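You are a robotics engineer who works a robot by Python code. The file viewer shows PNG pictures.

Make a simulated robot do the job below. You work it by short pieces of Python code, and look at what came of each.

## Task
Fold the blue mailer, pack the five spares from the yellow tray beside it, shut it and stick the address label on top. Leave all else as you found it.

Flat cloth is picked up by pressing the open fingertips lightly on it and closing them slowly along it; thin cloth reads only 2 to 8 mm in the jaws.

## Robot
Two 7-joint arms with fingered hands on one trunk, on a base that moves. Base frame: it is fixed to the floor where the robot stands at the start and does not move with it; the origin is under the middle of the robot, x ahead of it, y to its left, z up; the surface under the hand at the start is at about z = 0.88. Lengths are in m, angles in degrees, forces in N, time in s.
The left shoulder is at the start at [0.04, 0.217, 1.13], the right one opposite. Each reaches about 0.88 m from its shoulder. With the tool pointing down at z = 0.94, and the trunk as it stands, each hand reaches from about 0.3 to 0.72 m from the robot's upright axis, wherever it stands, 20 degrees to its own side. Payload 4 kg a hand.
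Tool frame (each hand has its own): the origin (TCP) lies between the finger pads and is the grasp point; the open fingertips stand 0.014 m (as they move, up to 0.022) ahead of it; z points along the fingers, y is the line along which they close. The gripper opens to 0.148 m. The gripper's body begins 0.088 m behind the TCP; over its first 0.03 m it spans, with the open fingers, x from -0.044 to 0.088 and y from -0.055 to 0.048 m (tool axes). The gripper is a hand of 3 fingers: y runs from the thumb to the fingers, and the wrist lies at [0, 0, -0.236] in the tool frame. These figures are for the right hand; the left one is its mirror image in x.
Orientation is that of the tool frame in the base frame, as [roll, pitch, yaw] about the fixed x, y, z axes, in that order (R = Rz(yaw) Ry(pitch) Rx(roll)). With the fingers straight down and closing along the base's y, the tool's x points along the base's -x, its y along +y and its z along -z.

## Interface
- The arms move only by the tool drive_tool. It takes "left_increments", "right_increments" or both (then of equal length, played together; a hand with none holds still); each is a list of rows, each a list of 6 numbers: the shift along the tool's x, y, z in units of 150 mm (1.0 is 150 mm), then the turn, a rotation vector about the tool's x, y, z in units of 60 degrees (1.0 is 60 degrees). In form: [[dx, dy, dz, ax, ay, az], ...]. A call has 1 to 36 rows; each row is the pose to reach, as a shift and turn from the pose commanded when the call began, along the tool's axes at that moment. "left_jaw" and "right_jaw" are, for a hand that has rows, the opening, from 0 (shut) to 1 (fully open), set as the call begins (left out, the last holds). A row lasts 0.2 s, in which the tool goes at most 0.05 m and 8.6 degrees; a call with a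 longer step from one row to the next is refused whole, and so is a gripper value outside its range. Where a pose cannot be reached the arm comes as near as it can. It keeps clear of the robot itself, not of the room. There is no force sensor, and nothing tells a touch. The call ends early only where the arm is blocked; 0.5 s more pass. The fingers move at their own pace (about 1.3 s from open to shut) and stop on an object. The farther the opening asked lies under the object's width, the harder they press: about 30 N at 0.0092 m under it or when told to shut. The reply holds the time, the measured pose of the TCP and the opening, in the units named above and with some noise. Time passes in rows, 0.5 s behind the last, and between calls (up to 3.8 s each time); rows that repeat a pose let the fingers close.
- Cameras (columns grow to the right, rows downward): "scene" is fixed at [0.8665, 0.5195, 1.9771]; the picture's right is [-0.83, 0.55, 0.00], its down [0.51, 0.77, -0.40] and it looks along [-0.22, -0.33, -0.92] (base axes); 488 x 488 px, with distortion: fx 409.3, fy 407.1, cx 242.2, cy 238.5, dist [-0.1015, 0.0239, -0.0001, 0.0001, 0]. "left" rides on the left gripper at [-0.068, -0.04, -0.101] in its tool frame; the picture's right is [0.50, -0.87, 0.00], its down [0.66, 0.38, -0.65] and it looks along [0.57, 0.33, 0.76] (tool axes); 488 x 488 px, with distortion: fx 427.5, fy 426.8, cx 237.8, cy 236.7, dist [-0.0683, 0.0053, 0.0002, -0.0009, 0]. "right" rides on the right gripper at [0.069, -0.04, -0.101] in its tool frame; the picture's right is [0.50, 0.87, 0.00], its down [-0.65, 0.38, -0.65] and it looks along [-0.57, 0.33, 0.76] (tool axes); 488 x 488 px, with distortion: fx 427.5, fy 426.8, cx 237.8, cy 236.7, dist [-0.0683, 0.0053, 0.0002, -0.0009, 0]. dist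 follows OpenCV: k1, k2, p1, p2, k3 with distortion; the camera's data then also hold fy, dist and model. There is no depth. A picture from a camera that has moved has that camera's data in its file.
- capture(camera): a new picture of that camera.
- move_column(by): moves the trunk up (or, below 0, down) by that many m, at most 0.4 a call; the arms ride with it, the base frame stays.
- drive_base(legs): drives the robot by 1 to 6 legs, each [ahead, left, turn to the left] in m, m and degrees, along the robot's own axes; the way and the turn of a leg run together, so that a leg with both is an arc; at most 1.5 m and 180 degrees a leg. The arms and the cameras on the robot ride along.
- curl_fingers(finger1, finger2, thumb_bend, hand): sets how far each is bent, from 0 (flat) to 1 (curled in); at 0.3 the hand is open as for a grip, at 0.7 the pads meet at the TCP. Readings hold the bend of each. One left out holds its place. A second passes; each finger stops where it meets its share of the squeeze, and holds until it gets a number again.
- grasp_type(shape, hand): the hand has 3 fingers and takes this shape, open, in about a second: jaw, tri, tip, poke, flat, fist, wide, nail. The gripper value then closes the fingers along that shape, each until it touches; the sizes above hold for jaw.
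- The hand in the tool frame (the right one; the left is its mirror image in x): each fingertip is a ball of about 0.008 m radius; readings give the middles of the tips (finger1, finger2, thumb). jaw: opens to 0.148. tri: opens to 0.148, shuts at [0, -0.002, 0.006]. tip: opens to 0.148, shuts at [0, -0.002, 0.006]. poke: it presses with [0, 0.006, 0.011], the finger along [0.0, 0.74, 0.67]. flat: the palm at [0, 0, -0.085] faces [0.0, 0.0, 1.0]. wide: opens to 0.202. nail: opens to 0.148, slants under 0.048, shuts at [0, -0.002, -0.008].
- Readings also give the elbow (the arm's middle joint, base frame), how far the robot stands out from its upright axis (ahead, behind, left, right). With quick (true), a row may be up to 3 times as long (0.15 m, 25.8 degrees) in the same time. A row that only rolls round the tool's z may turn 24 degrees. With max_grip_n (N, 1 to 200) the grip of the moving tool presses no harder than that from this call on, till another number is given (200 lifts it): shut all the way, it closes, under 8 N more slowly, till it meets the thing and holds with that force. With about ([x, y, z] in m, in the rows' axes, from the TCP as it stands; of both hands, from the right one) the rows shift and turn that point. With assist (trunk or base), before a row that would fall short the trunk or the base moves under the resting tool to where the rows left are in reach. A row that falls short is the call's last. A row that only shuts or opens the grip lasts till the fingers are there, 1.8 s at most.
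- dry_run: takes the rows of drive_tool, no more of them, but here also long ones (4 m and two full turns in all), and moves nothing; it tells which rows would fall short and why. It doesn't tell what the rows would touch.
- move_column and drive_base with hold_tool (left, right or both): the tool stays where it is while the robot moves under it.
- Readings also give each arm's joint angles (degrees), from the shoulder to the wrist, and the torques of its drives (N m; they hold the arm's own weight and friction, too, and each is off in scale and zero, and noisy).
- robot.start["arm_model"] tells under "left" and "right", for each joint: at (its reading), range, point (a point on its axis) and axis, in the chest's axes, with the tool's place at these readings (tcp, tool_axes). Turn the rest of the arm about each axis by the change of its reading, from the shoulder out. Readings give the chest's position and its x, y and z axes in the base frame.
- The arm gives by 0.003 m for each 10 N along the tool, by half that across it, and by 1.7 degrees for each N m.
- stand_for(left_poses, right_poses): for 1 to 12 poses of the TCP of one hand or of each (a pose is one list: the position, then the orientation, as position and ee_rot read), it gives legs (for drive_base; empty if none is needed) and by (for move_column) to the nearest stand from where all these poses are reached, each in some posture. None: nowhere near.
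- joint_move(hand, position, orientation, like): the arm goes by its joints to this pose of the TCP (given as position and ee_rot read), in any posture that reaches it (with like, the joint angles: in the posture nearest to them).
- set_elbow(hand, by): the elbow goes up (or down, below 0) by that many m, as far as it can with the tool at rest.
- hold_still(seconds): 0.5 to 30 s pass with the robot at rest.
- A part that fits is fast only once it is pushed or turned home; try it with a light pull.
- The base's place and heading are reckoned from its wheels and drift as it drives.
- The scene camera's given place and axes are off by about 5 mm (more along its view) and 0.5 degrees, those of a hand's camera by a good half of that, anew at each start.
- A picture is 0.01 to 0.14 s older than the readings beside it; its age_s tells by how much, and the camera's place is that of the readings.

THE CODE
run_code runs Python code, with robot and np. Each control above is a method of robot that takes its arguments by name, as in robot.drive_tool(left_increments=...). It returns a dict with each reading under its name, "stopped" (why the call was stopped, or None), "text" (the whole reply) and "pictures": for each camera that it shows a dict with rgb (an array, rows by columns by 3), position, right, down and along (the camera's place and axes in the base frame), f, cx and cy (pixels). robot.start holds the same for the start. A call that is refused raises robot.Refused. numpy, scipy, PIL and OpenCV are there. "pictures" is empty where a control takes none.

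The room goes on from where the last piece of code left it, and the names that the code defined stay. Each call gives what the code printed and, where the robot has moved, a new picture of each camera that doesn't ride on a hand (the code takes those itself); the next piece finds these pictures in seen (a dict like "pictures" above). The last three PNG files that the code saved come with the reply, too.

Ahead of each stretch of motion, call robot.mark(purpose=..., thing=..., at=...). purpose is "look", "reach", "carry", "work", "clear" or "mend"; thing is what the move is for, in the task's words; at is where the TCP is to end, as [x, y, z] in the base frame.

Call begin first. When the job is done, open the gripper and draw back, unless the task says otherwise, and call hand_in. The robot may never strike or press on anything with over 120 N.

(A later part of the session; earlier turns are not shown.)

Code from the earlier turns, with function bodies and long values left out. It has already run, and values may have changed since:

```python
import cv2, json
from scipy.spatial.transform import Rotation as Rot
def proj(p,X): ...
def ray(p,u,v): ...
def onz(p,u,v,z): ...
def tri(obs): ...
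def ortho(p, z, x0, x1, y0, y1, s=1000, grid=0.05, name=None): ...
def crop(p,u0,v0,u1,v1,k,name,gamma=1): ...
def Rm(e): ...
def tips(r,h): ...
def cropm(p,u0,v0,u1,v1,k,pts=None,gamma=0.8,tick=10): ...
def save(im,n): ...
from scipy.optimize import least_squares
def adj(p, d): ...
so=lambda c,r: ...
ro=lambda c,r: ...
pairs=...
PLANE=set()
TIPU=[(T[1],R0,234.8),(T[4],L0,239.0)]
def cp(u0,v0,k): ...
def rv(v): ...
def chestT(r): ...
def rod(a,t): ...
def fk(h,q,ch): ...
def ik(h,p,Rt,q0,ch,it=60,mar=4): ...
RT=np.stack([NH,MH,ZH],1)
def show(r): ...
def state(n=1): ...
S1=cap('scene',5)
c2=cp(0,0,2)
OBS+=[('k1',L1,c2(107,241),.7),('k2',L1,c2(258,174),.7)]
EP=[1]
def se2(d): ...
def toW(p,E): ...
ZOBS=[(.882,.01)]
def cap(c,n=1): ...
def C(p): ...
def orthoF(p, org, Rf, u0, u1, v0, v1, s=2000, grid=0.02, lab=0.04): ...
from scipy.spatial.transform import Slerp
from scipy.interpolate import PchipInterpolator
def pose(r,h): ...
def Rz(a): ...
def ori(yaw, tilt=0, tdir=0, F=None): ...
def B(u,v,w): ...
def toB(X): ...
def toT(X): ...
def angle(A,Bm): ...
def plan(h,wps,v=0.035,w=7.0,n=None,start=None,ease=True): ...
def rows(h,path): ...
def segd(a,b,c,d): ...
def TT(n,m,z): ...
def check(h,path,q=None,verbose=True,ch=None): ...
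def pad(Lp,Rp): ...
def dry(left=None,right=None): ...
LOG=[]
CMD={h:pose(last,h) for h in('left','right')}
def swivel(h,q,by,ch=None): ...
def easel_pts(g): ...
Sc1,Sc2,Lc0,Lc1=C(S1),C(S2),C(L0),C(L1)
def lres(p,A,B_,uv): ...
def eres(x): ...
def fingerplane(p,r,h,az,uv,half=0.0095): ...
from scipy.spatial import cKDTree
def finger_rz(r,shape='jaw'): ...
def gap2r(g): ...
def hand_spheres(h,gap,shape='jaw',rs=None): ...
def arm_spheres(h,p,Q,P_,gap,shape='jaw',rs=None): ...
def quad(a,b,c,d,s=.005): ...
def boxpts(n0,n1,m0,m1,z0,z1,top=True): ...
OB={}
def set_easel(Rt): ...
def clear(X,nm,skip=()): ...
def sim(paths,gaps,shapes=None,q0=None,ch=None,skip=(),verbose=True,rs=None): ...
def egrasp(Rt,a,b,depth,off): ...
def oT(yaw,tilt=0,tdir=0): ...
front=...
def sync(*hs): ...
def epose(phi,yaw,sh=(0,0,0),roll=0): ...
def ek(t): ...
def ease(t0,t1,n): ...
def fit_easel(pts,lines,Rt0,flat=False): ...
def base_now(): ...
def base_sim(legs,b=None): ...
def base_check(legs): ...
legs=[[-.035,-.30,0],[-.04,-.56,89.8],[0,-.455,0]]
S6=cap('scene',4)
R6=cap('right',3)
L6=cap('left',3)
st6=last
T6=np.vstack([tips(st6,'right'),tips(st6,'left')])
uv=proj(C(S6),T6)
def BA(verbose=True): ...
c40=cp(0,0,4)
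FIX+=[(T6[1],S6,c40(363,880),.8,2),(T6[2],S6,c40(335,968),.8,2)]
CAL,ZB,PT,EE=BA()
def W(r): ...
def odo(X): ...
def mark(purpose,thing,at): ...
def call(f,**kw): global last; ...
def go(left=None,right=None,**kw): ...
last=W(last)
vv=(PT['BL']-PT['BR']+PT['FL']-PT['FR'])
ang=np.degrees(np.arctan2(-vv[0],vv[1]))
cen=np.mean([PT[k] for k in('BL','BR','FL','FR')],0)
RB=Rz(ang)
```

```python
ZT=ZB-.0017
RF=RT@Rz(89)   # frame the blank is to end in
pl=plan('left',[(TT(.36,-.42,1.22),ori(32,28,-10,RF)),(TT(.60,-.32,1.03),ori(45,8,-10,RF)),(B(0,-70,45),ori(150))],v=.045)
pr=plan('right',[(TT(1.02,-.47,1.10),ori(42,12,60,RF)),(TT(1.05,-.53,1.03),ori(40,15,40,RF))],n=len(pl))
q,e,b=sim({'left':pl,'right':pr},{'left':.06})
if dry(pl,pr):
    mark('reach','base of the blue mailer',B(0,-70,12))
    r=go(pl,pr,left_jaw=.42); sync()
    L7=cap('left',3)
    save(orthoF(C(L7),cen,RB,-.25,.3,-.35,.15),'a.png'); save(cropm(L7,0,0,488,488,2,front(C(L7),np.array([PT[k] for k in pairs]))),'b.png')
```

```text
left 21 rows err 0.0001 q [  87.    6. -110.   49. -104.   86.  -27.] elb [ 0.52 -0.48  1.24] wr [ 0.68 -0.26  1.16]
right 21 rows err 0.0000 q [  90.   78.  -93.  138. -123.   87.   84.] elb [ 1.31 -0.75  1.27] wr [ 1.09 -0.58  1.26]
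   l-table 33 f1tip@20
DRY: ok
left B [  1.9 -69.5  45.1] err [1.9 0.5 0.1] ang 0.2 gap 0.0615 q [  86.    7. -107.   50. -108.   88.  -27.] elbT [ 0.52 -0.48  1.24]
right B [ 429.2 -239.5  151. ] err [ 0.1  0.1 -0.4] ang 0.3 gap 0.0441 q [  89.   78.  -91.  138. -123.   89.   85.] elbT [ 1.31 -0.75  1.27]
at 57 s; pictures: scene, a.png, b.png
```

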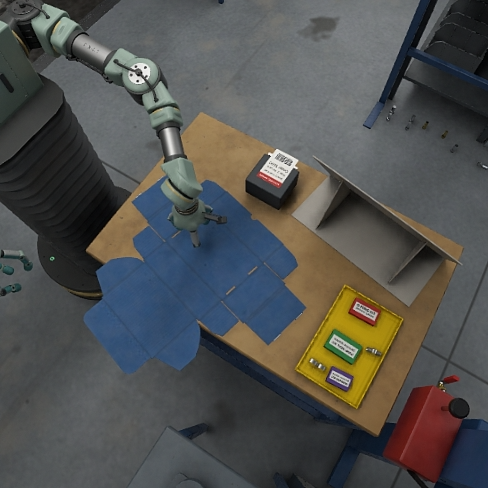

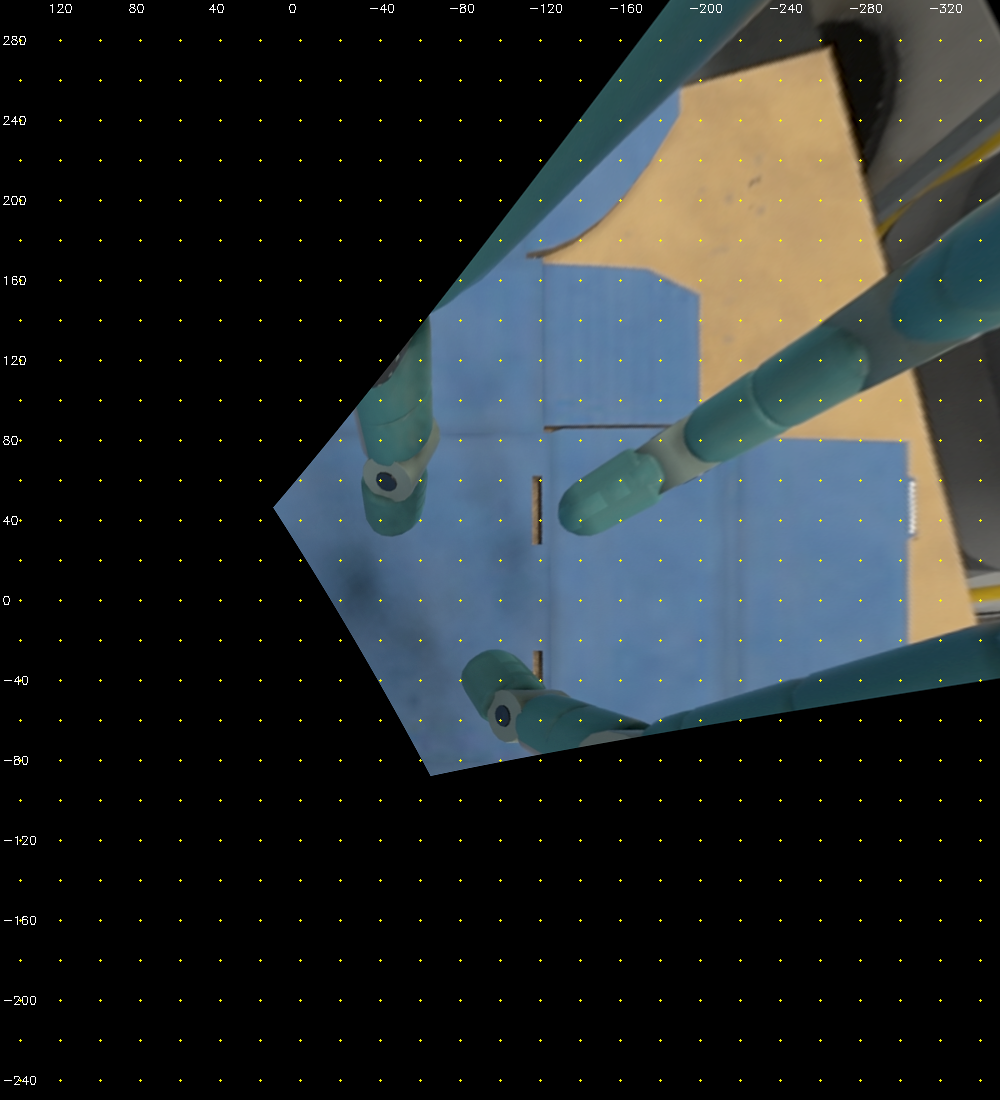

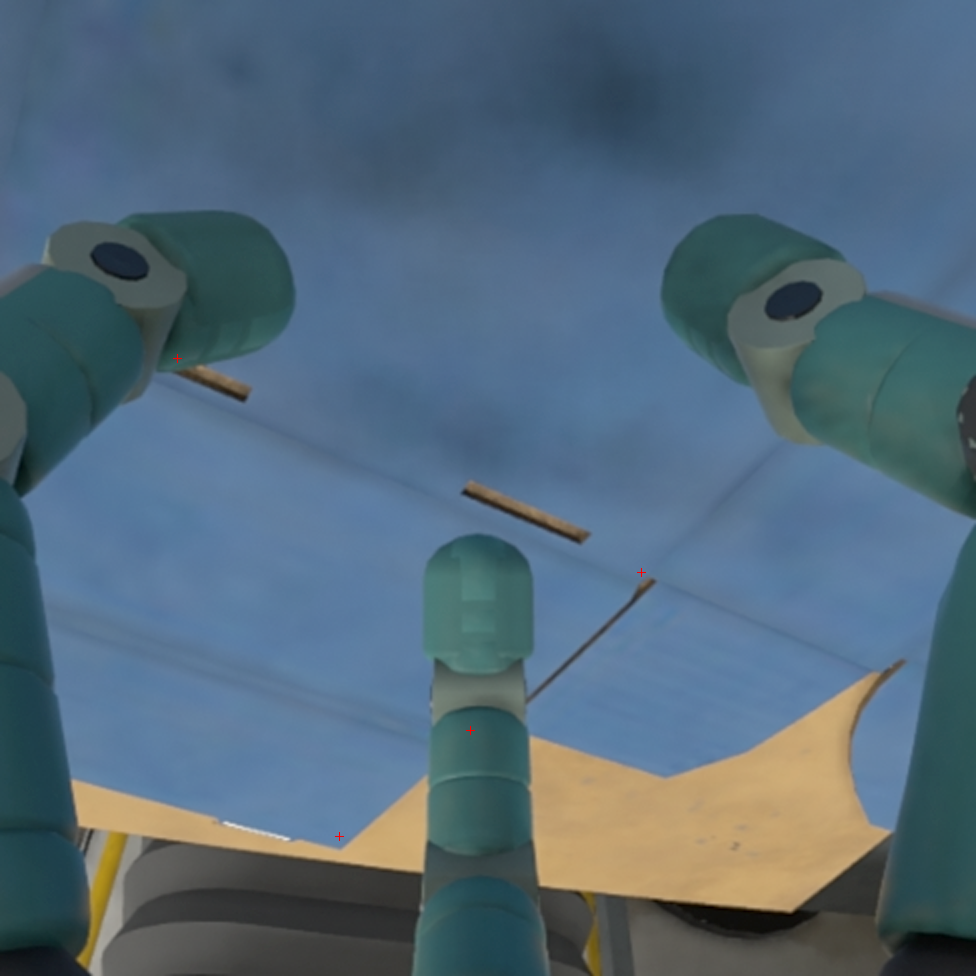

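```python
EE_old=EE.copy()
cen1=np.array([0.71255794,0.11537186,0.88066499]); RB1=Rz(9.9923)
for n,(u,v),r6,l7 in[('e5',(143.5,-194),(502,136),(667,777)),('e6',(156,-167.5),(445,107),(748,752)),('s4',(42.5,-116),None,(526,512))]:
    OBS.append((n,S1,proj(Sc1,cen1+RB1@[u/1000,v/1000,0]),.5)); OBS.append((n,L7,c2(*l7),1.0)); PLANE.add(n)
    if r6: OBS.append((n,R6,c2(*r6),.8))
OBS+=[('BR',L7,c2(648,584),1.5),('RI1',L7,c2(340,849),1.0)]
CAL,ZB,PT,EE=BA(); last=W(last['raw']); sync()
vv=(PT['BL']-PT['BR']+PT['FL']-PT['FR']); ang=np.degrees(np.arctan2(-vv[0],vv[1])); cen=np.mean([PT[k] for k in('BL','BR','FL','FR')],0); RB=Rz(ang); print(ang,cen,toT(cen),base_now()); ZT=ZB-.0017
save(orthoF(C(L7),cen,RB,-.1,.3,-.35,.05),'a.png')
# outline of the flat blank
half=[(-162,0),(-162,120),(-156,168),(-144,195),(-83,195),(-80,207),(-76,207),(-73,294),(73,294),(76,207),(83,195),(144,195),(156,168),(163,115),(185,155),(230,186),(285,186),(310,112),(317,108),(380,108),(394,90),(394,0)]
outl=np.array(half+[(u,-v) for u,v in half[::-1]])/1000.; outl=np.vstack([np.linspace(a,b,8) for a,b in zip(outl[:-1],outl[1:])]); outl=np.c_[outl,np.zeros(len(outl))]
c0=toT(cen); DK=np.array([[c0[0],c0[1],ang-24.4],[.745,-.27,-6],[.785,-.335,20],[.79,-.34,50],[.775,-.335,75],[.752,-.325,89]])
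def dk(t):
    k=PchipInterpolator(np.arange(len(DK)),DK)(t); return TT(k[0],k[1],ZB),RT@Rz(k[2])
for t in np.arange(0,5.1,.5):
    c,Rq=dk(t); X=outl@Rq.T+c; print(t,{k:round(v.query(X)[0].min(),3) for k,v in OB.items()})
hz=11.5
path=[(dk(t)[0]+dk(t)[1]@[0,-.07,hz/1000],ori(150,F=dk(t)[1])) for t in ease(0,5,26)]
sim({'left':path},{})
```

```text
cost 26.92105006726576 z 0.8802823555789926 +- 0.0017640732026413897
[[-0.58  5.14  6.93 -0.35 -0.38  0.07]
 [ 3.36 -0.05 -1.97  0.12 -0.08  0.29]
 [-1.45  0.3   2.18 -0.25  0.26  0.36]] [[  1.24  -6.87   0.08]
 [  0.     0.     0.  ]
 [-30.48   4.85   0.53]]
9.796383161113217 [0.71168615 0.11373301 0.88045055] [ 0.69510456 -0.1904259   0.88045055] [ 0.74318765 -0.88746923 88.82749479]
0.0 {'easel': np.float64(0.082), 'disp': np.float64(0.038), 'tray': np.float64(0.058)}
0.5 {'easel': np.float64(0.113), 'disp': np.float64(0.076), 'tray': np.float64(0.099)}
1.0 {'easel': np.float64(0.133), 'disp': np.float64(0.106), 'tray': np.float64(0.14)}
1.5 {'easel': np.float64(0.149), 'disp': np.float64(0.115), 'tray': np.float64(0.181)}
2.0 {'easel': np.float64(0.141), 'disp': np.float64(0.1), 'tray': np.float64(0.204)}
2.5 {'easel': np.float64(0.116), 'disp': np.float64(0.078), 'tray': np.float64(0.201)}
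3.0 {'easel': np.float64(0.127), 'disp': np.float64(0.036), 'tray': np.float64(0.172)}
3.5 {'easel': np.float64(0.114), 'disp': np.float64(0.032), 'tray': np.float64(0.117)}
4.0 {'easel': np.float64(0.134), 'disp': np.float64(0.021), 'tray': np.float64(0.101)}
4.5 {'easel': np.float64(0.13), 'disp': np.float64(0.007), 'tray': np.float64(0.099)}
5.0 {'easel': np.float64(0.09), 'disp': np.float64(0.031), 'tray': np.float64(0.1)}
left 26 rows err 0.0001 q [  76.   -6.  -94.   51. -127.   95.   90.] elb [ 0.6  -0.5   1.18] wr [ 0.82 -0.33  1.13]
   l-table -1 f1tip@0
at 57 s; pictures: a.png
```

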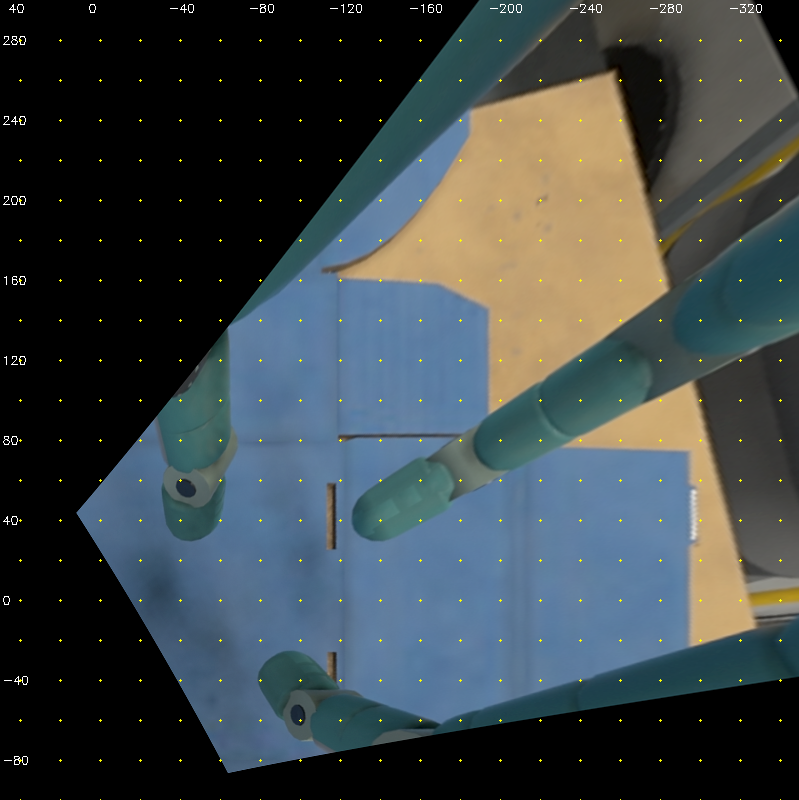

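```python
DK=np.array([[c0[0],c0[1],ang-24.4],[.745,-.275,-6],[.783,-.345,20],[.785,-.357,50],[.772,-.354,75],[.755,-.342,89]])
print(min(OB['disp'].query(outl@dk(t)[1].T+dk(t)[0])[0].min() for t in np.linspace(0,5,50)))
def force(r0,r1,h):
    # force on the hand (box axes) from the change of the joint torques
    x,Rc,P_,A_=fk(h,r1[h+'_joint angles'],chestT(r1)); J=np.cross(A_,x-P_)
    dt=np.array(r1[h+'_joint torques'])-np.array(r0[h+'_joint torques']); w=np.array([.5,.5,.7,.7,3,3,3])
    return (-np.linalg.lstsq(J*w[:,None],dt*w,rcond=None)[0]@RB).round(1)
r0=last
r=go(left=plan('left',[(B(0,-70,11.5),ori(150))],v=.012)); print(r['left_fingertips'],force(r0,r,'left'),r0['left_joint torques'],r['left_joint torques'])
L8=cap('left',2); save(cropm(L8,0,0,488,488,2,proj(C(L8),tips(r,'left'))),'a.png')
```

```text
0.015322293732002145
left B [ -0.1 -69.8  17.4] err [-0.1  0.2  5.9] ang 0.4 gap 0.0626 q [  83.    6. -107.   46. -108.   86.  -28.] elbT [ 0.52 -0.48  1.22]
[[-0.0337, 0.0192, 0.0059], [0.0348, 0.0205, 0.0069], [-0.0006, -0.0383, 0.0055]] [-0.4 -0.5  9.1] [20.04, -0.09, 3.88, -1.4, -0.04, 0.15, 0.01] [15.12, -0.56, 1.69, -1.44, 0.06, 0.05, 0.04]
at 58 s; pictures: scene, a.png
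```

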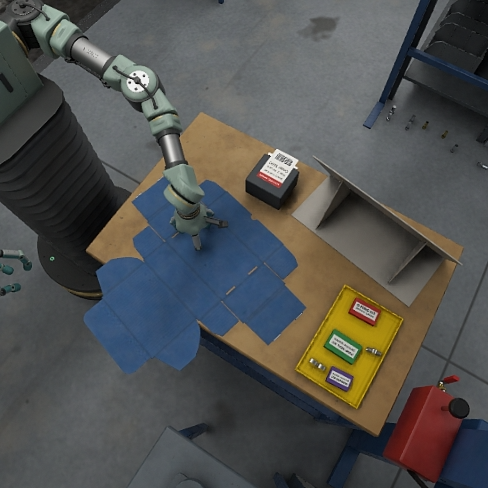

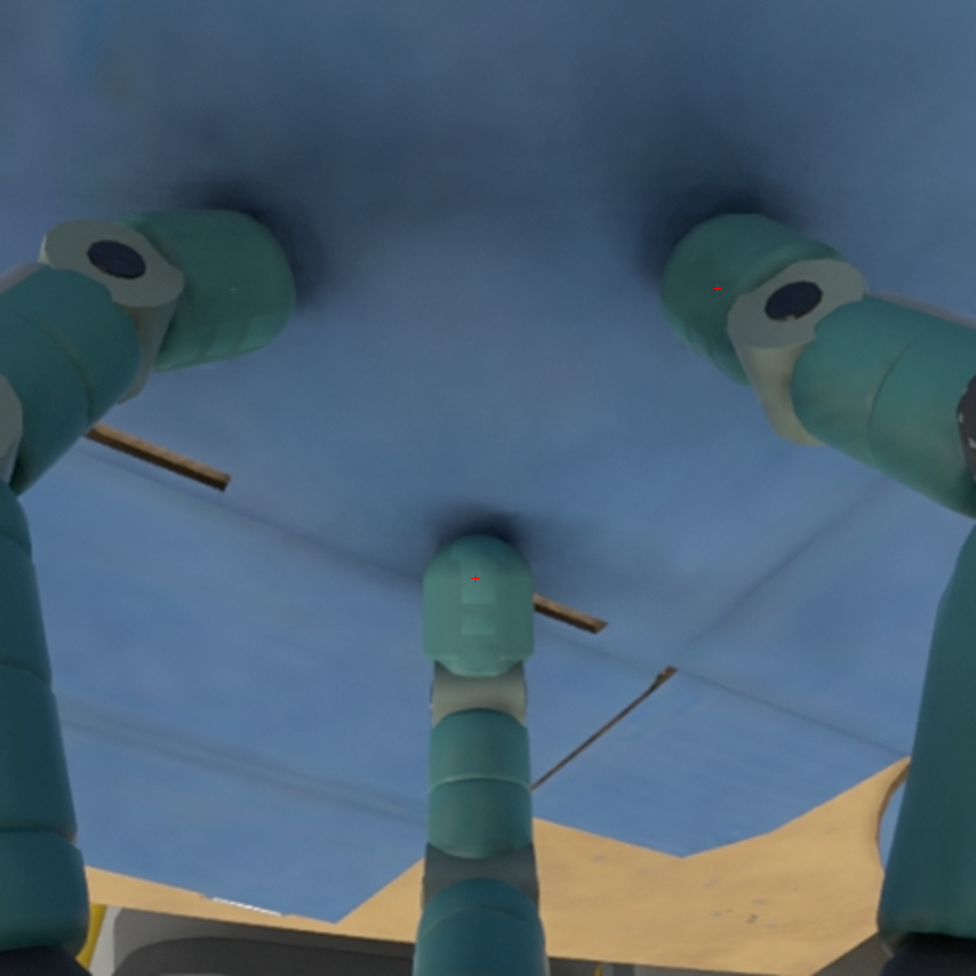

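```python
zc=CMD['left'][0][2]
def dpose(t):
    c,Rq=dk(t); p=c+Rq@[0,-.07,0]; p[2]=zc; return p,ori(150,F=Rq)
path=[dpose(t) for t in ease(0,2.7,13)]
if dry(left=path):
    mark('carry','blue mailer blank',dpose(5)[0])
    r=go(left=path); print(force(r0,r,'left'))
    S7=cap('scene',2); c,Rq=dk(2.7); save(cropm(S7,0,80,330,410,3,proj(C(S7),(outl@Rq.T+c)[::4])),'a.png')
```

```text
DRY: ok
left B [ 186.5 -177.    16.4] err [ 0.1 -0.4  4.9] ang 0.1 gap 0.0574 q [  80.   -1. -101.   77. -126.   92.   64.] elbT [ 0.57 -0.49  1.2 ]
[-3.9 -0.6  8.3]
at 61 s; pictures: scene, a.png
```

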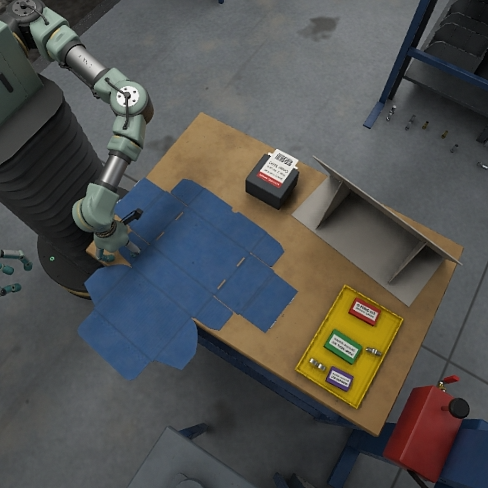

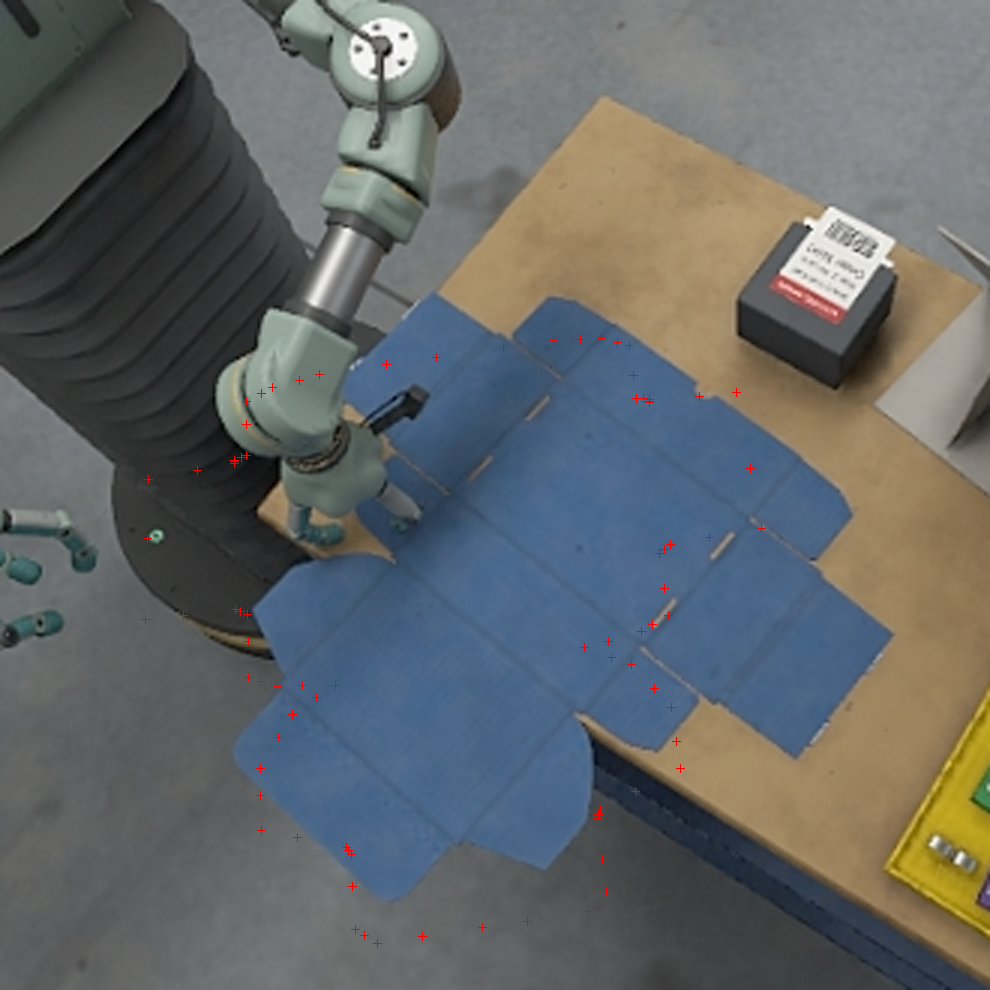

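```python
ZOBS[:]=[(.8828,.001)]
CAL,ZB,PT,EE=BA(); ZT=ZB-.0017; dW=np.array(last['left_position']); last=W(last['raw']); dW=last['left_position']-dW; print(dW)
CMD['left']=(CMD['left'][0]+dW,CMD['left'][1]); sync('right')
def fitflat(obs,c0_,a0):
    def f(x):
        Rq=Rz(x[2]); return np.concatenate([proj(p,np.array([x[0],x[1],ZB])+Rq@[u/1000,v/1000,0])-uv for (u,v),p,uv in obs])
    s=least_squares(f,[c0_[0],c0_[1],a0],x_scale=[.001,.001,.3]); print('res',f(s.x).round(1))
    return np.array([s.x[0],s.x[1],ZB]),s.x[2]
def setbox(c,a):
    global cen,ang,RB
    cen,ang,RB=np.array(c),a,Rz(a); print('box T',toT(cen).round(4),'yaw T %.2f'%(a-24.4))
q3=cp(0,80,3); Sc7=C(S7)
setbox(*fitflat([((-73,294),Sc7,q3(893,633)),((73,294),Sc7,q3(799,759)),((-73,-294),Sc7,q3(434,292)),((-42.5,-116),Sc7,q3(538,408)),((42.5,-116),Sc7,q3(482,468)),((-42.5,116),Sc7,q3(722,546)),((42.5,116),Sc7,q3(664,612))],cen,ang))
p,Q=CMD['left']
pl=plan('left',[(p+[0,0,.025],Q),(B(30,-90,55),ori(190)),(B(0,-60,42),ori(180))]); sim({'left':pl},{})
if dry(left=pl):
    mark('mend','base of the blue mailer',B(0,-60,6))
    r=go(left=pl); r=call('grasp_type',shape='wide',hand='left'); print(r['left_fingertips'],r['left_bend'],r['left_finger_gap']); sync('left')
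    L9=cap('left',2); save(cropm(L9,0,0,488,488,2),'a.png')
```

```text
cost 27.68093630969756 z 0.8820761931816754 +- 0.0010872584271277763
[[-0.44  6.3   7.11 -0.27 -0.39  0.05]
 [ 3.2   1.02 -2.49  0.08 -0.04  0.26]
 [-1.47  1.34  0.91 -0.23  0.26  0.42]] [[  1.22  -6.88   0.09]
 [  0.     0.     0.  ]
 [-30.4    5.43   0.53]]
[7.42661612e-05 5.63285486e-04 0.00000000e+00]
res [ 0.7  0.3 -0.5 -0.1 -0.4 -0.1  0.5 -0.2 -0.4  0.3  0.1 -0.4  0.1  0.1]
box T [ 0.7091 -0.2283  0.8821] yaw T -6.46
left 8 rows err 0.0000 q [  84.    9. -103.   60. -114.   90.   19.] elb [ 0.51 -0.48  1.23] wr [ 0.7  -0.29  1.16]
   l-table 16 f1tip@0
DRY: ok
left B [ -1.3 -59.2  43.9] err [-1.3  0.8  1.9] ang 0.1 gap 0.0619 q [  85.    9. -103.   61. -114.   90.   20.] elbT [ 0.5  -0.48  1.23]
[[-0.0949, 0.055, -0.0109], [0.0942, 0.0553, -0.0111], [0.0005, -0.1026, -0.0065]] [0.05, 0.06, 0.33] 0.1674
at 64 s; pictures: scene, a.png
```

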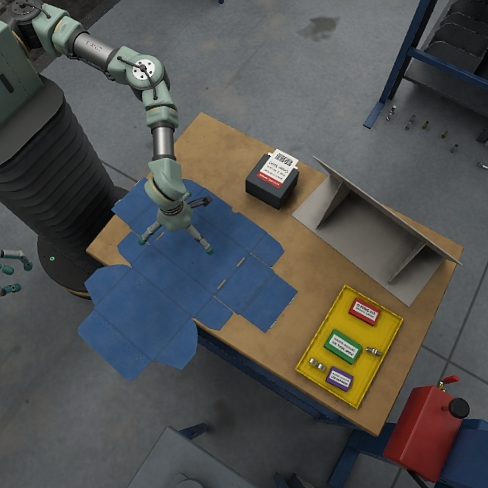

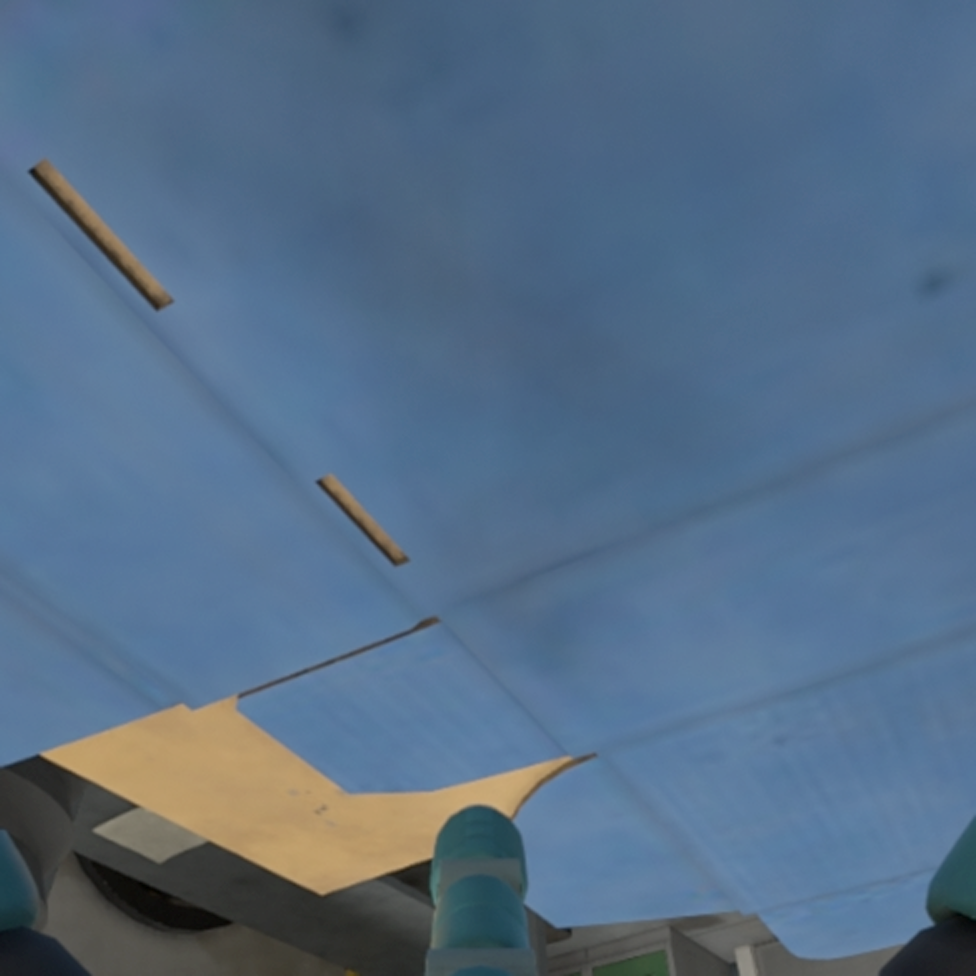

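```python
HP=(-10,-25)
pl=plan('left',[(B(-8,-30,30),ori(130)),(B(*HP,14),ori(120))],w=8); sim({'left':pl},{})
if dry(left=pl):
    r0=go(left=pl,left_jaw=.86); print(r0['left_fingertips'],toB(tips(r0,'left')).round(1)); sync('left')
    wt=toB(tips(r0,'left'))[:,2].mean()-8   # height of the balls over the board
    p,Q=CMD['left']
    r=go(left=plan('left',[(p-[0,0,(wt+1.5)/1000],Q)],v=.008)); print(force(r0,r,'left'),toB(tips(r,'left')).round(1))
```

```text
left 10 rows err 0.0000 q [  82.    1. -107.   39. -107.   86.  -53.] elb [ 0.55 -0.48  1.21] wr [ 0.7  -0.26  1.13]
   l-table 2 f1tip@9
DRY: ok
left B [ -9.8 -25.5  12.2] err [ 0.2 -0.5 -1.8] ang 0.5 gap 0.1718 q [  82.    2. -107.   40. -106.   86.  -52.] elbT [ 0.55 -0.48  1.21]
[[-0.0813, 0.047, -0.003], [0.0826, 0.0486, -0.0019], [-0.0002, -0.0947, -0.0019]] [[ -91.4   21.1   14.7]
 [ -10.1 -121.3   14.7]
 [  71.9   22.5   14.1]]
left B [ -7.7 -25.4   5.7] err [2.1 0.1 1.5] ang 0.2 gap 0.1736 q [  81.    1. -107.   38. -106.   86.  -53.] elbT [ 0.55 -0.48  1.2 ]
[-0.7  0.4  3. ] [[ -91.1   22.1    8.1]
 [  -8.  -121.2    7.8]
 [  74.    22.5    7.8]]
at 68 s; pictures: scene
```

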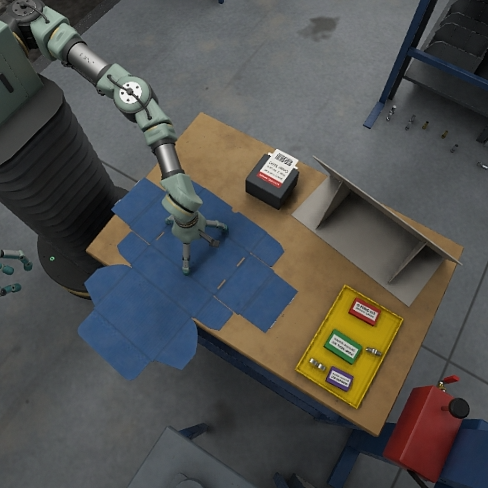

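```python
c0=toT(cen); DK=np.array([[c0[0],c0[1],ang-24.4],[.745,-.30,-5],[.768,-.352,8],[.772,-.367,45],[.766,-.36,73],[.752,-.343,89]])
print(min(OB['disp'].query(outl@dk(t)[1].T+dk(t)[0])[0].min() for t in np.linspace(0,5,50)))
p,Q=CMD['left']; rel=RB.T@(p-cen); rel[2]-=.002; Qrel=RB.T@Q
def dpose(t):
    c,Rq=dk(t); return c+Rq@rel,Rq@Qrel
sim({'left':[dpose(t) for t in ease(0,5,26)]},{'left':.148})
path=[(p-[0,0,.002],Q)]+[dpose(t) for t in ease(0,2,9)]
if dry(left=path):
    mark('carry','blue mailer blank',dpose(5)[0])
    r=go(left=path); print(toB(tips(r,'left')).round(1))
    S7=cap('scene',2); c,Rq=dk(2); save(cropm(S7,0,80,330,410,3,proj(C(S7),(outl@Rq.T+c)[::4])),'a.png')
```

```text
0.013030673195175658
left 26 rows err 0.0001 q [  76.    4.  -96.   69. -128.   93.   69.] elb [ 0.54 -0.49  1.18] wr [ 0.78 -0.36  1.12]
   l-table -11 f1tip@0
DRY: ok
left B [  68.2 -143.4    5.4] err [-1.1 -0.   3.2] ang 0.6 gap 0.172 q [  82.    8. -106.   79. -119.   85.   -2.] elbT [ 0.51 -0.48  1.21]
[[ -24.3 -116.4    8.2]
 [  89.9 -234.8    7.3]
 [ 136.   -77.4    6.2]]
at 71 s; pictures: scene, a.png
```

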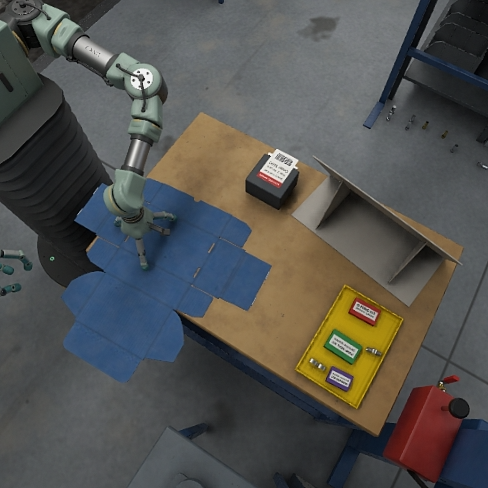

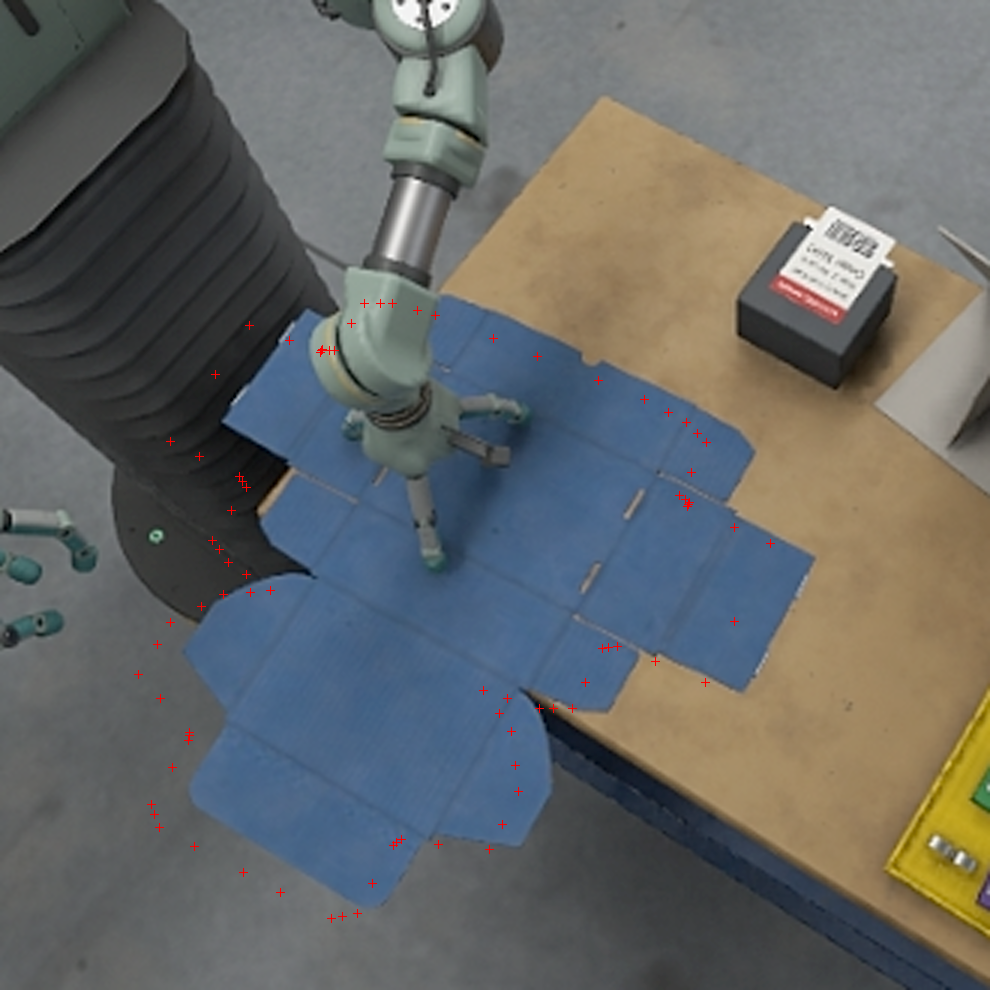

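```python
Sc7=C(S7)
setbox(*fitflat([((-73,294),Sc7,q3(816,558)),((73,294),Sc7,q3(745,692)),((73,-294),Sc7,q3(222,421)),((-42.5,116),Sc7,q3(634,503)),((42.5,116),Sc7,q3(592,577))],cen,ang))
print(toB(tips(last,'left')).round(1),toT(tips(last,'left')).round(3),last['left_joint torques'])
```

```text
res [ 0.2 -0.3 -0.1  0.3  0.2  0.2  0.3 -0.2 -0.6  0.1]
box T [ 0.7396 -0.314   0.8821] yaw T 4.56
[[ -69.6  -21.7    8.2]
 [  19.9 -159.8    7.3]
 [  95.1  -14.1    6.2]] [[ 0.672 -0.341  0.89 ]
 [ 0.772 -0.472  0.889]
 [ 0.836 -0.321  0.888]] [13.81, -0.92, 4.01, 0.97, 0.22, 0.1, 0.27]
at 71 s; pictures: none, as the robot has not moved
```

```python
p,Q=CMD['left']; zc=ZB+.0057-.0065
def hold(c,Rq,z,hp=(-8,0),yaw=120):
    x=c+Rq@[hp[0]/1000,hp[1]/1000,0]; x[2]=z; return x,ori(yaw,F=Rq)
c0=toT(cen); DK=np.array([[c0[0],c0[1],ang-24.4],[.768,-.36,18],[.778,-.378,48]])
up=hold(cen,RB,ZB+.012)
path=plan('left',[(p+[0,0,.009],Q),up,hold(cen,RB,zc)],v=.02)+[hold(*dk(t),zc) for t in ease(0,2,12)]
sim({'left':path},{'left':.148})
if dry(left=path):
    r=go(left=path); print(r['left_joint torques'])
    S7=cap('scene',2); c,Rq=dk(2); save(cropm(S7,0,80,330,410,3,proj(C(S7),(outl@Rq.T+c)[::4])),'a.png')
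```

```text
left 19 rows err 0.0001 q [  78.    6. -102.   78. -125.   89.   37.] elb [ 0.52 -0.49  1.19] wr [ 0.77 -0.39  1.12]
   l-table -13 f1tip@6
DRY: ok
left B [ 28.6 -72.4   5.3] err [ 1.1 -0.   6.1] ang 1.8 gap 0.173 q [  80.    6. -102.   79. -124.   89.   36.] elbT [ 0.52 -0.48  1.2 ]
[10.61, -0.21, 2.45, 0.45, 0.58, 0.46, 0.91]
at 76 s; pictures: scene, a.png
```

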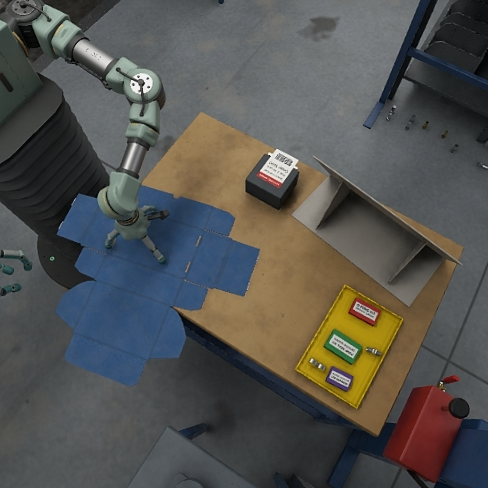

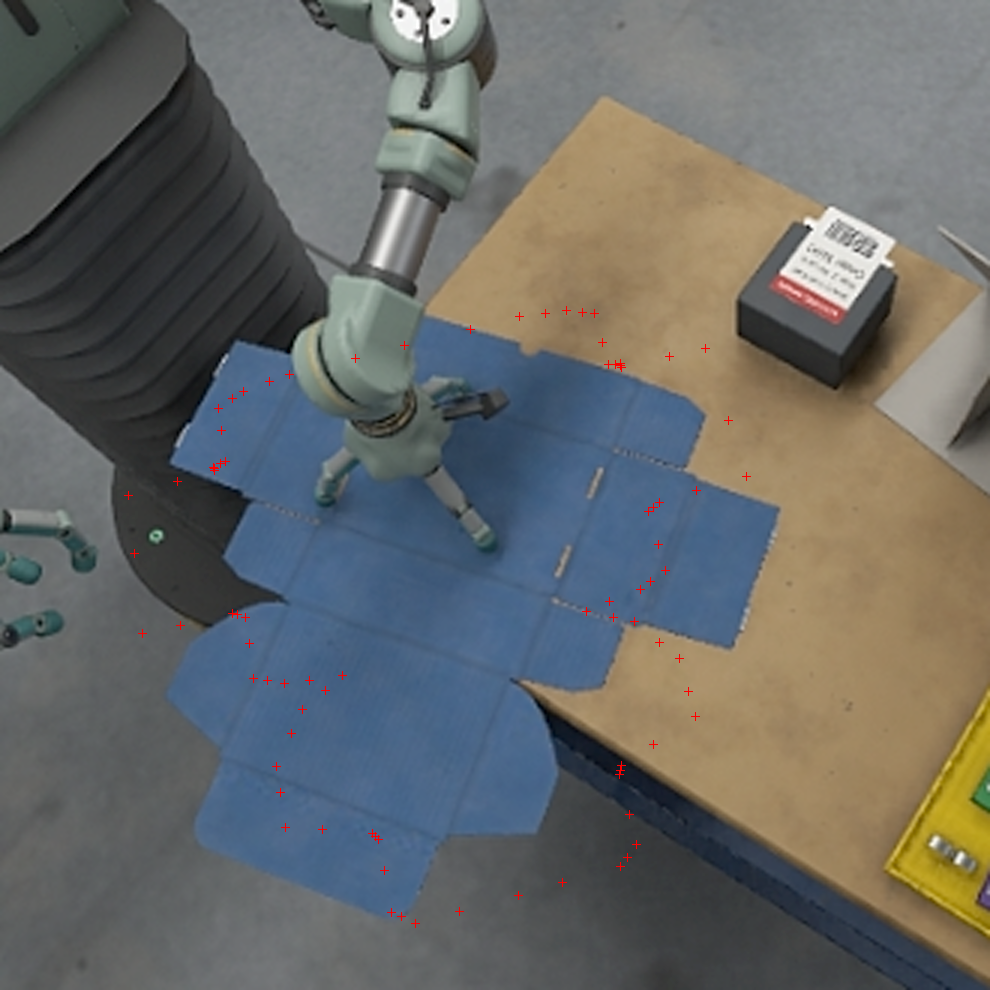

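```python
Sc7=C(S7)
setbox(*fitflat([((-73,294),Sc7,q3(779,509)),((73,294),Sc7,q3(735,648)),((-42.5,116),Sc7,q3(596,483)),((42.5,116),Sc7,q3(563,561)),((-152,0),Sc7,q3(528,355)),((81,-121),Sc7,q3(319,521))],cen,ang))
def frames(a):
    # each panel: origin, e1 (away from its hinge), e2 (along the hinge), nrm (inner face), in box mm
    g=lambda k: np.radians(a.get(k,0)); U,V,Wz=np.eye(3); F={}
    def fold(o,e1,e2,n,t): return (np.array(o,float),e1*np.cos(t)+n*np.sin(t),e2,n*np.cos(t)-e1*np.sin(t))
    F['base']=(np.zeros(3),U,V,Wz)
    F['front']=fold([-79.5,0,0],-U,V,Wz,g('front')); F['back']=fold([79.5,0,0],U,V,Wz,g('back'))
    o,e1,e2,n=F['back']; F['lid']=fold(o+83.5*e1,e1,e2,n,g('lid'))
    o,e1,e2,n=F['lid']; F['tuck']=fold(o+154*e1,e1,e2,n,g('tuck'))
    for s_,sg in(('L',1),('R',-1)):
        for k,w in(('front','ef'),('back','eb')):
            o,e1,e2,n=F[k]; F[w+s_]=fold(o+sg*120*V,sg*V,e1,n,g(w+s_))
        o,e1,e2,n=F['lid']; F['dust'+s_]=fold(o+sg*112*V,sg*V,e1,n,g('dust'+s_))
        F['out'+s_]=fold([0,sg*123,0],sg*V,U,Wz,g('out'+s_))
        o,e1,e2,n=F['out'+s_]; F['top'+s_]=fold(o+84*e1,e1,e2,n,g('in'+s_)/2)
        o,e1,e2,n=F['top'+s_]; F['in'+s_]=fold(o+7*e1,e1,e2,n,g('in'+s_)/2)
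    return F
EAR=[(0,3),(75,3),(75,64.5),(48,76.5),(0,80.5)]
POLY=dict(base=[(-79.5,-123),(79.5,-123),(79.5,123),(-79.5,123)],front=[(0,-120),(82.5,-120),(82.5,120),(0,120)],back=[(0,-120),(82,-120),(83.5,-112),(83.5,112),(82,120),(0,120)],
 lid=[(0,-112),(154,-112),(154,112),(0,112)],tuck=[(0,-108),(58,-108),(72,-102),(77,-88),(77,88),(72,102),(58,108),(0,108)],ef=EAR,eb=EAR,
 dust=[(0,2),(24,8),(45,24),(62,46),(74,67),(74,122),(0,147)],out=[(0,-79.5),(84,-79.5),(84,79.5),(0,79.5)],top=[(0,-76),(7,-76),(7,76),(0,76)])
POLY['in']=[(0,-76),(80,-73),(80,73),(0,76)]
pk=lambda k: k[:-1] if k[-1] in 'LR' else k
from matplotlib.path import Path as MPath
GRID={}
for k,pg_ in POLY.items():
    pg_=np.array(pg_,float); lo,hi=pg_.min(0),pg_.max(0); G=np.stack(np.meshgrid(np.arange(lo[0],hi[0],4),np.arange(lo[1],hi[1],4)),-1).reshape(-1,2)
    GRID[k]=np.vstack([G[MPath(pg_).contains_points(G)]]+[np.linspace(p_,q_,int(np.linalg.norm(p_-q_)/3)+2) for p_,q_ in zip(pg_,np.roll(pg_,-1,0))])
def PB(F,k,s,t,h=0):
    o,e1,e2,n=F[k]; return o+np.multiply.outer(s,e1)+np.multiply.outer(t,e2)+h*n
def BW(X): return cen+np.asarray(X)@RB.T/1000
def cloud(a,only=None):
    F=frames(a); return {k:BW(PB(F,k,*GRID[pk(k)].T,-.8)) for k in F if only is None or k in only}
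def overlay(p,a,box=(0,0,488,488),k=2,gamma=.75,pts=None,only=None):
    im=cropm(p,*box,k,None,gamma); pc=C(p); F=frames(a) if a is not None else {}
    for n in F:
        if only and n not in only: continue
        pg_=np.array(POLY[pk(n)],float); E=np.vstack([np.linspace(p_,q_,max(2,int(np.linalg.norm(p_-q_)/6)),endpoint=False) for p_,q_ in zip(pg_,np.roll(pg_,-1,0))])
        for u,v in front(pc,BW(PB(F,n,*E.T))): cv2.circle(im,(int(round((u-box[0]+.5)*k-.5)),int(round((v-box[1]+.5)*k-.5))),1,(255,60,0),-1)
    if pts is not None:
        for u,v in front(pc,np.atleast_2d(pts)): cv2.drawMarker(im,(int(round((u-box[0]+.5)*k-.5)),int(round((v-box[1]+.5)*k-.5))),(255,255,0),cv2.MARKER_CROSS,9,1)
    return im
def boxclear(h,p,Q,a,gap,shape='jaw',skip=(),rs=None,thr=15,skipnm=()):
    Hs,nm=hand_spheres(h,gap,shape,rs); X=p+Hs[:,:3]@Q.T; o=[]
    keep=np.array([n not in skipnm for n in nm]); nm=[n for n,k in zip(nm,keep) if k]; X=X[keep]; Hs=Hs[keep]
    for k,c in cloud(a).items():
        if k in skip: continue
        d=(cKDTree(c).query(X)[0]-Hs[:,3])*1000-.8; i=d.argmin()
        if d[i]<thr: o.append(f'{k}:{d[i]:.0f}{nm[i]}')
    return ' '.join(o)
AZ=dict(f1=30,f2=150,th=-90)
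def toolR(h,z,fing,e):
    # tool z and the side e on which the named finger lies, both in box axes
    z=np.array(z,float); z/=np.linalg.norm(z); e=np.array(e,float); e=e-(e@z)*z; e/=np.linalg.norm(e); e2=np.cross(z,e)
    az=np.radians(AZ[fing] if h=='right' else 180-AZ[fing]); x=np.cos(az)*e-np.sin(az)*e2
    return RB@np.stack([x,np.cross(z,x),z],1)
def tipv(h,fing,r,z=6):
    az=np.radians(AZ[fing] if h=='right' else 180-AZ[fing]); return np.array([r*np.cos(az),r*np.sin(az),z])/1000
def at(h,X,Q,fing,r,z=6): return BW(X)-Q@tipv(h,fing,r,z),Q
save(overlay(S7,{},(30,150,290,400),4),'a.png')
def backpose(al,s=112,v=-65,off=0):
    F=frames({'back':al}); o,e1,e2,n=F['back']; Q=toolR('right',np.array([0,1,0])+.2*n,'f2',n)
    return at('right',PB(F,'back',s,v,-10-off),Q,'f2',62)
Qh=ori(90,48,0); ph=B(0,10,17)
for al in(0,30,60,90,110,125,135):
    p,Q=backpose(al); print(al,toB(p).round(),'R:',boxclear('right',p,Q,{'back':al},.108),'| L:',boxclear('left',ph,Qh,{'back':al},.005,skip=('base',)))
pr=plan('right',[(backpose(0,125,-250,25)[0]+[0,0,.06],Slerp([0,1],Rot.from_matrix([CMD['right'][1],backpose(0)[1]]))(.6).as_matrix()),backpose(0,120,-215,22),backpose(0,112,-65,15)])
pl=plan('left',[(CMD['left'][0]+[0,0,.03],CMD['left'][1]),(ph+[0,0,.02],Qh),(ph,Qh)])
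q,_,_=sim({'left':pl,'right':pr},{'left':.005,'right':.108})
sim({'left':[pl[-1]],'right':[backpose(a_) for a_ in np.arange(0,131,6.5)]},{'left':.005,'right':.108},q0=q)
for p,Q in pr[::3]: print(toB(p).round(),boxclear('right',p,Q,{},.108))
```

```text
res [ 0.9 -0.2 -0.7  0.5 -0.2 -0.4  0.  -0.  -0.2 -0.3  0.3  0.4]
box T [ 0.7591 -0.3486  0.8821] yaw T 13.68
Traceback (most recent call last):
  File "code43", line 26, in <module>
    from matplotlib.path import Path as MPath
ModuleNotFoundError: No module named 'matplotlib'
at 76 s; pictures: none, as the robot has not moved
```

```python
GRID={}
for k,pg_ in POLY.items():
    pg_=np.array(pg_,float); lo,hi=pg_.min(0),pg_.max(0); G=np.stack(np.meshgrid(np.arange(lo[0],hi[0],4),np.arange(lo[1],hi[1],4)),-1).reshape(-1,2)
    ins=np.array([cv2.pointPolygonTest(pg_.astype(np.float32),(float(a),float(b)),False)>0 for a,b in G])
    GRID[k]=np.vstack([G[ins]]+[np.linspace(p_,q_,int(np.linalg.norm(p_-q_)/3)+2) for p_,q_ in zip(pg_,np.roll(pg_,-1,0))])
def PB(F,k,s,t,h=0):
    o,e1,e2,n=F[k]; return o+np.multiply.outer(s,e1)+np.multiply.outer(t,e2)+h*n
def BW(X): return cen+np.asarray(X)@RB.T/1000
def cloud(a,only=None):
    F=frames(a); return {k:BW(PB(F,k,*GRID[pk(k)].T,-.8)) for k in F if only is None or k in only}
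def front(p,X):
    X=X[((X-p['position'])@p['along'])>0.6*np.linalg.norm(X-p['position'],axis=1)]; return proj(p,X) if len(X) else np.zeros((0,2))
def overlay(p,a,box=(0,0,488,488),k=2,gamma=.75,pts=None,only=None):
    im=cropm(p,*box,k,None,gamma); pc=C(p); F=frames(a) if a is not None else {}
    for n in F:
        if only and n not in only: continue
        pg_=np.array(POLY[pk(n)],float); E=np.vstack([np.linspace(p_,q_,max(2,int(np.linalg.norm(p_-q_)/6)),endpoint=False) for p_,q_ in zip(pg_,np.roll(pg_,-1,0))])
        for u,v in front(pc,BW(PB(F,n,*E.T))): cv2.circle(im,(int(round((u-box[0]+.5)*k-.5)),int(round((v-box[1]+.5)*k-.5))),1,(255,60,0),-1)
    if pts is not None:
        for u,v in front(pc,np.atleast_2d(pts)): cv2.drawMarker(im,(int(round((u-box[0]+.5)*k-.5)),int(round((v-box[1]+.5)*k-.5))),(255,255,0),cv2.MARKER_CROSS,9,1)
    return im
def boxclear(h,p,Q,a,gap,shape='jaw',skip=(),rs=None,thr=15,skipnm=()):
    Hs,nm=hand_spheres(h,gap,shape,rs); X=p+Hs[:,:3]@Q.T; o=[]
    keep=np.array([n not in skipnm for n in nm]); nm=[n for n,k in zip(nm,keep) if k]; X=X[keep]; Hs=Hs[keep]
    for k,c in cloud(a).items():
        if k in skip: continue
        d=(cKDTree(c).query(X)[0]-Hs[:,3])*1000-.8; i=d.argmin()
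        if d[i]<thr: o.append(f'{k}:{d[i]:.0f}{nm[i]}')
    return ' '.join(o)
AZ=dict(f1=30,f2=150,th=-90)
def toolR(h,z,fing,e):
    # tool z and the side e on which the named finger lies, both in box axes
    z=np.array(z,float); z/=np.linalg.norm(z); e=np.array(e,float); e=e-(e@z)*z; e/=np.linalg.norm(e); e2=np.cross(z,e)
    az=np.radians(AZ[fing] if h=='right' else 180-AZ[fing]); x=np.cos(az)*e-np.sin(az)*e2
    return RB@np.stack([x,np.cross(z,x),z],1)
def tipv(h,fing,r,z=6):
    az=np.radians(AZ[fing] if h=='right' else 180-AZ[fing]); return np.array([r*np.cos(az),r*np.sin(az),z])/1000
def at(h,X,Q,fing,r,z=6): return BW(X)-Q@tipv(h,fing,r,z),Q
save(overlay(S7,{},(30,150,290,400),4),'a.png')
def backpose(al,s=112,v=-65,off=0):
    F=frames({'back':al}); o,e1,e2,n=F['back']; Q=toolR('right',np.array([0,1,0])+.2*n,'f2',n)
    return at('right',PB(F,'back',s,v,-10-off),Q,'f2',62)
Qh=ori(90,48,0); ph=B(0,10,17)
for al in(0,30,60,90,110,125,135):
    p,Q=backpose(al); print(al,toB(p).round(),'R:',boxclear('right',p,Q,{'back':al},.108),'| L:',boxclear('left',ph,Qh,{'back':al},.005,skip=('base',)))
pr=plan('right',[(backpose(0,125,-250,25)[0]+[0,0,.06],Slerp([0,1],Rot.from_matrix([CMD['right'][1],backpose(0)[1]]))(.6).as_matrix()),backpose(0,120,-215,22),backpose(0,112,-65,15)])
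pl=plan('left',[(CMD['left'][0]+[0,0,.03],CMD['left'][1]),(ph+[0,0,.02],Qh),(ph,Qh)])
q,_,_=sim({'left':pl,'right':pr},{'left':.005,'right':.108})
sim({'left':[pl[-1]],'right':[backpose(a_) for a_ in np.arange(0,131,6.5)]},{'left':.005,'right':.108},q0=q)
for p,Q in pr[::3]: print(toB(p).round(),boxclear('right',p,Q,{},.108))
```

```text
0 [191. -59. -72.] R: lid:-1f2 dustR:6f2 | L: 
30 [212. -59.  -6.] R: lid:-1f2 dustR:6f2 | L: 
60 [198. -59.  61.] R: lid:-1f2 dustR:6f2 | L: 
90 [151. -59. 112.] R: lid:-1f2 dustR:6f2 | L: 
110 [109. -59. 130.] R: lid:-1f2 dustR:6f2 | L: 
125 [ 74. -59. 133.] R: lid:-1f2 dustR:6f2 | L: lid:14th
135 [ 51. -59. 130.] R: lid:-1f2 dustR:6f2 | L: back:7th lid:-10cam tuck:-5wrist dustL:12cam
left 15 rows err 0.0001 q [ 66.  31. -92.  87. -95.  36. -42.] elb [ 0.37 -0.54  1.14] wr [ 0.59 -0.38  1.06]
right 22 rows err 0.0048 q [   3.   17.  -25.   60. -148.  -51.  134.] elb [ 1.05 -0.81  0.92] wr [ 1.01 -0.59  0.75]
   l-table 3 f1tip@14 | r-table 5 f1@21
left 1 rows err 0.0000 q [ 66.  31. -92.  87. -95.  36. -42.] elb [ 0.37 -0.54  1.14] wr [ 0.59 -0.38  1.06]
right 21 rows err 0.0086 q [  -6.  -19.    8.  129. -160.   64.  -75.] elb [ 0.85 -0.85  0.92] wr [ 0.93 -0.61  1.03]
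   l-table 3 f1tip@0 | r-table 5 f1@0 | a- 61 th/f2tip@20
[ 236. -246.  134.] 
[ 223. -250.   65.] 
[ 213. -249.    7.] 
[ 205. -244.  -36.] 
[ 201. -233.  -72.] 
[ 200. -213.  -94.] 
[ 196. -149.  -93.] 
[192. -59. -87.] lid:14f2
at 76 s; pictures: a.png
```

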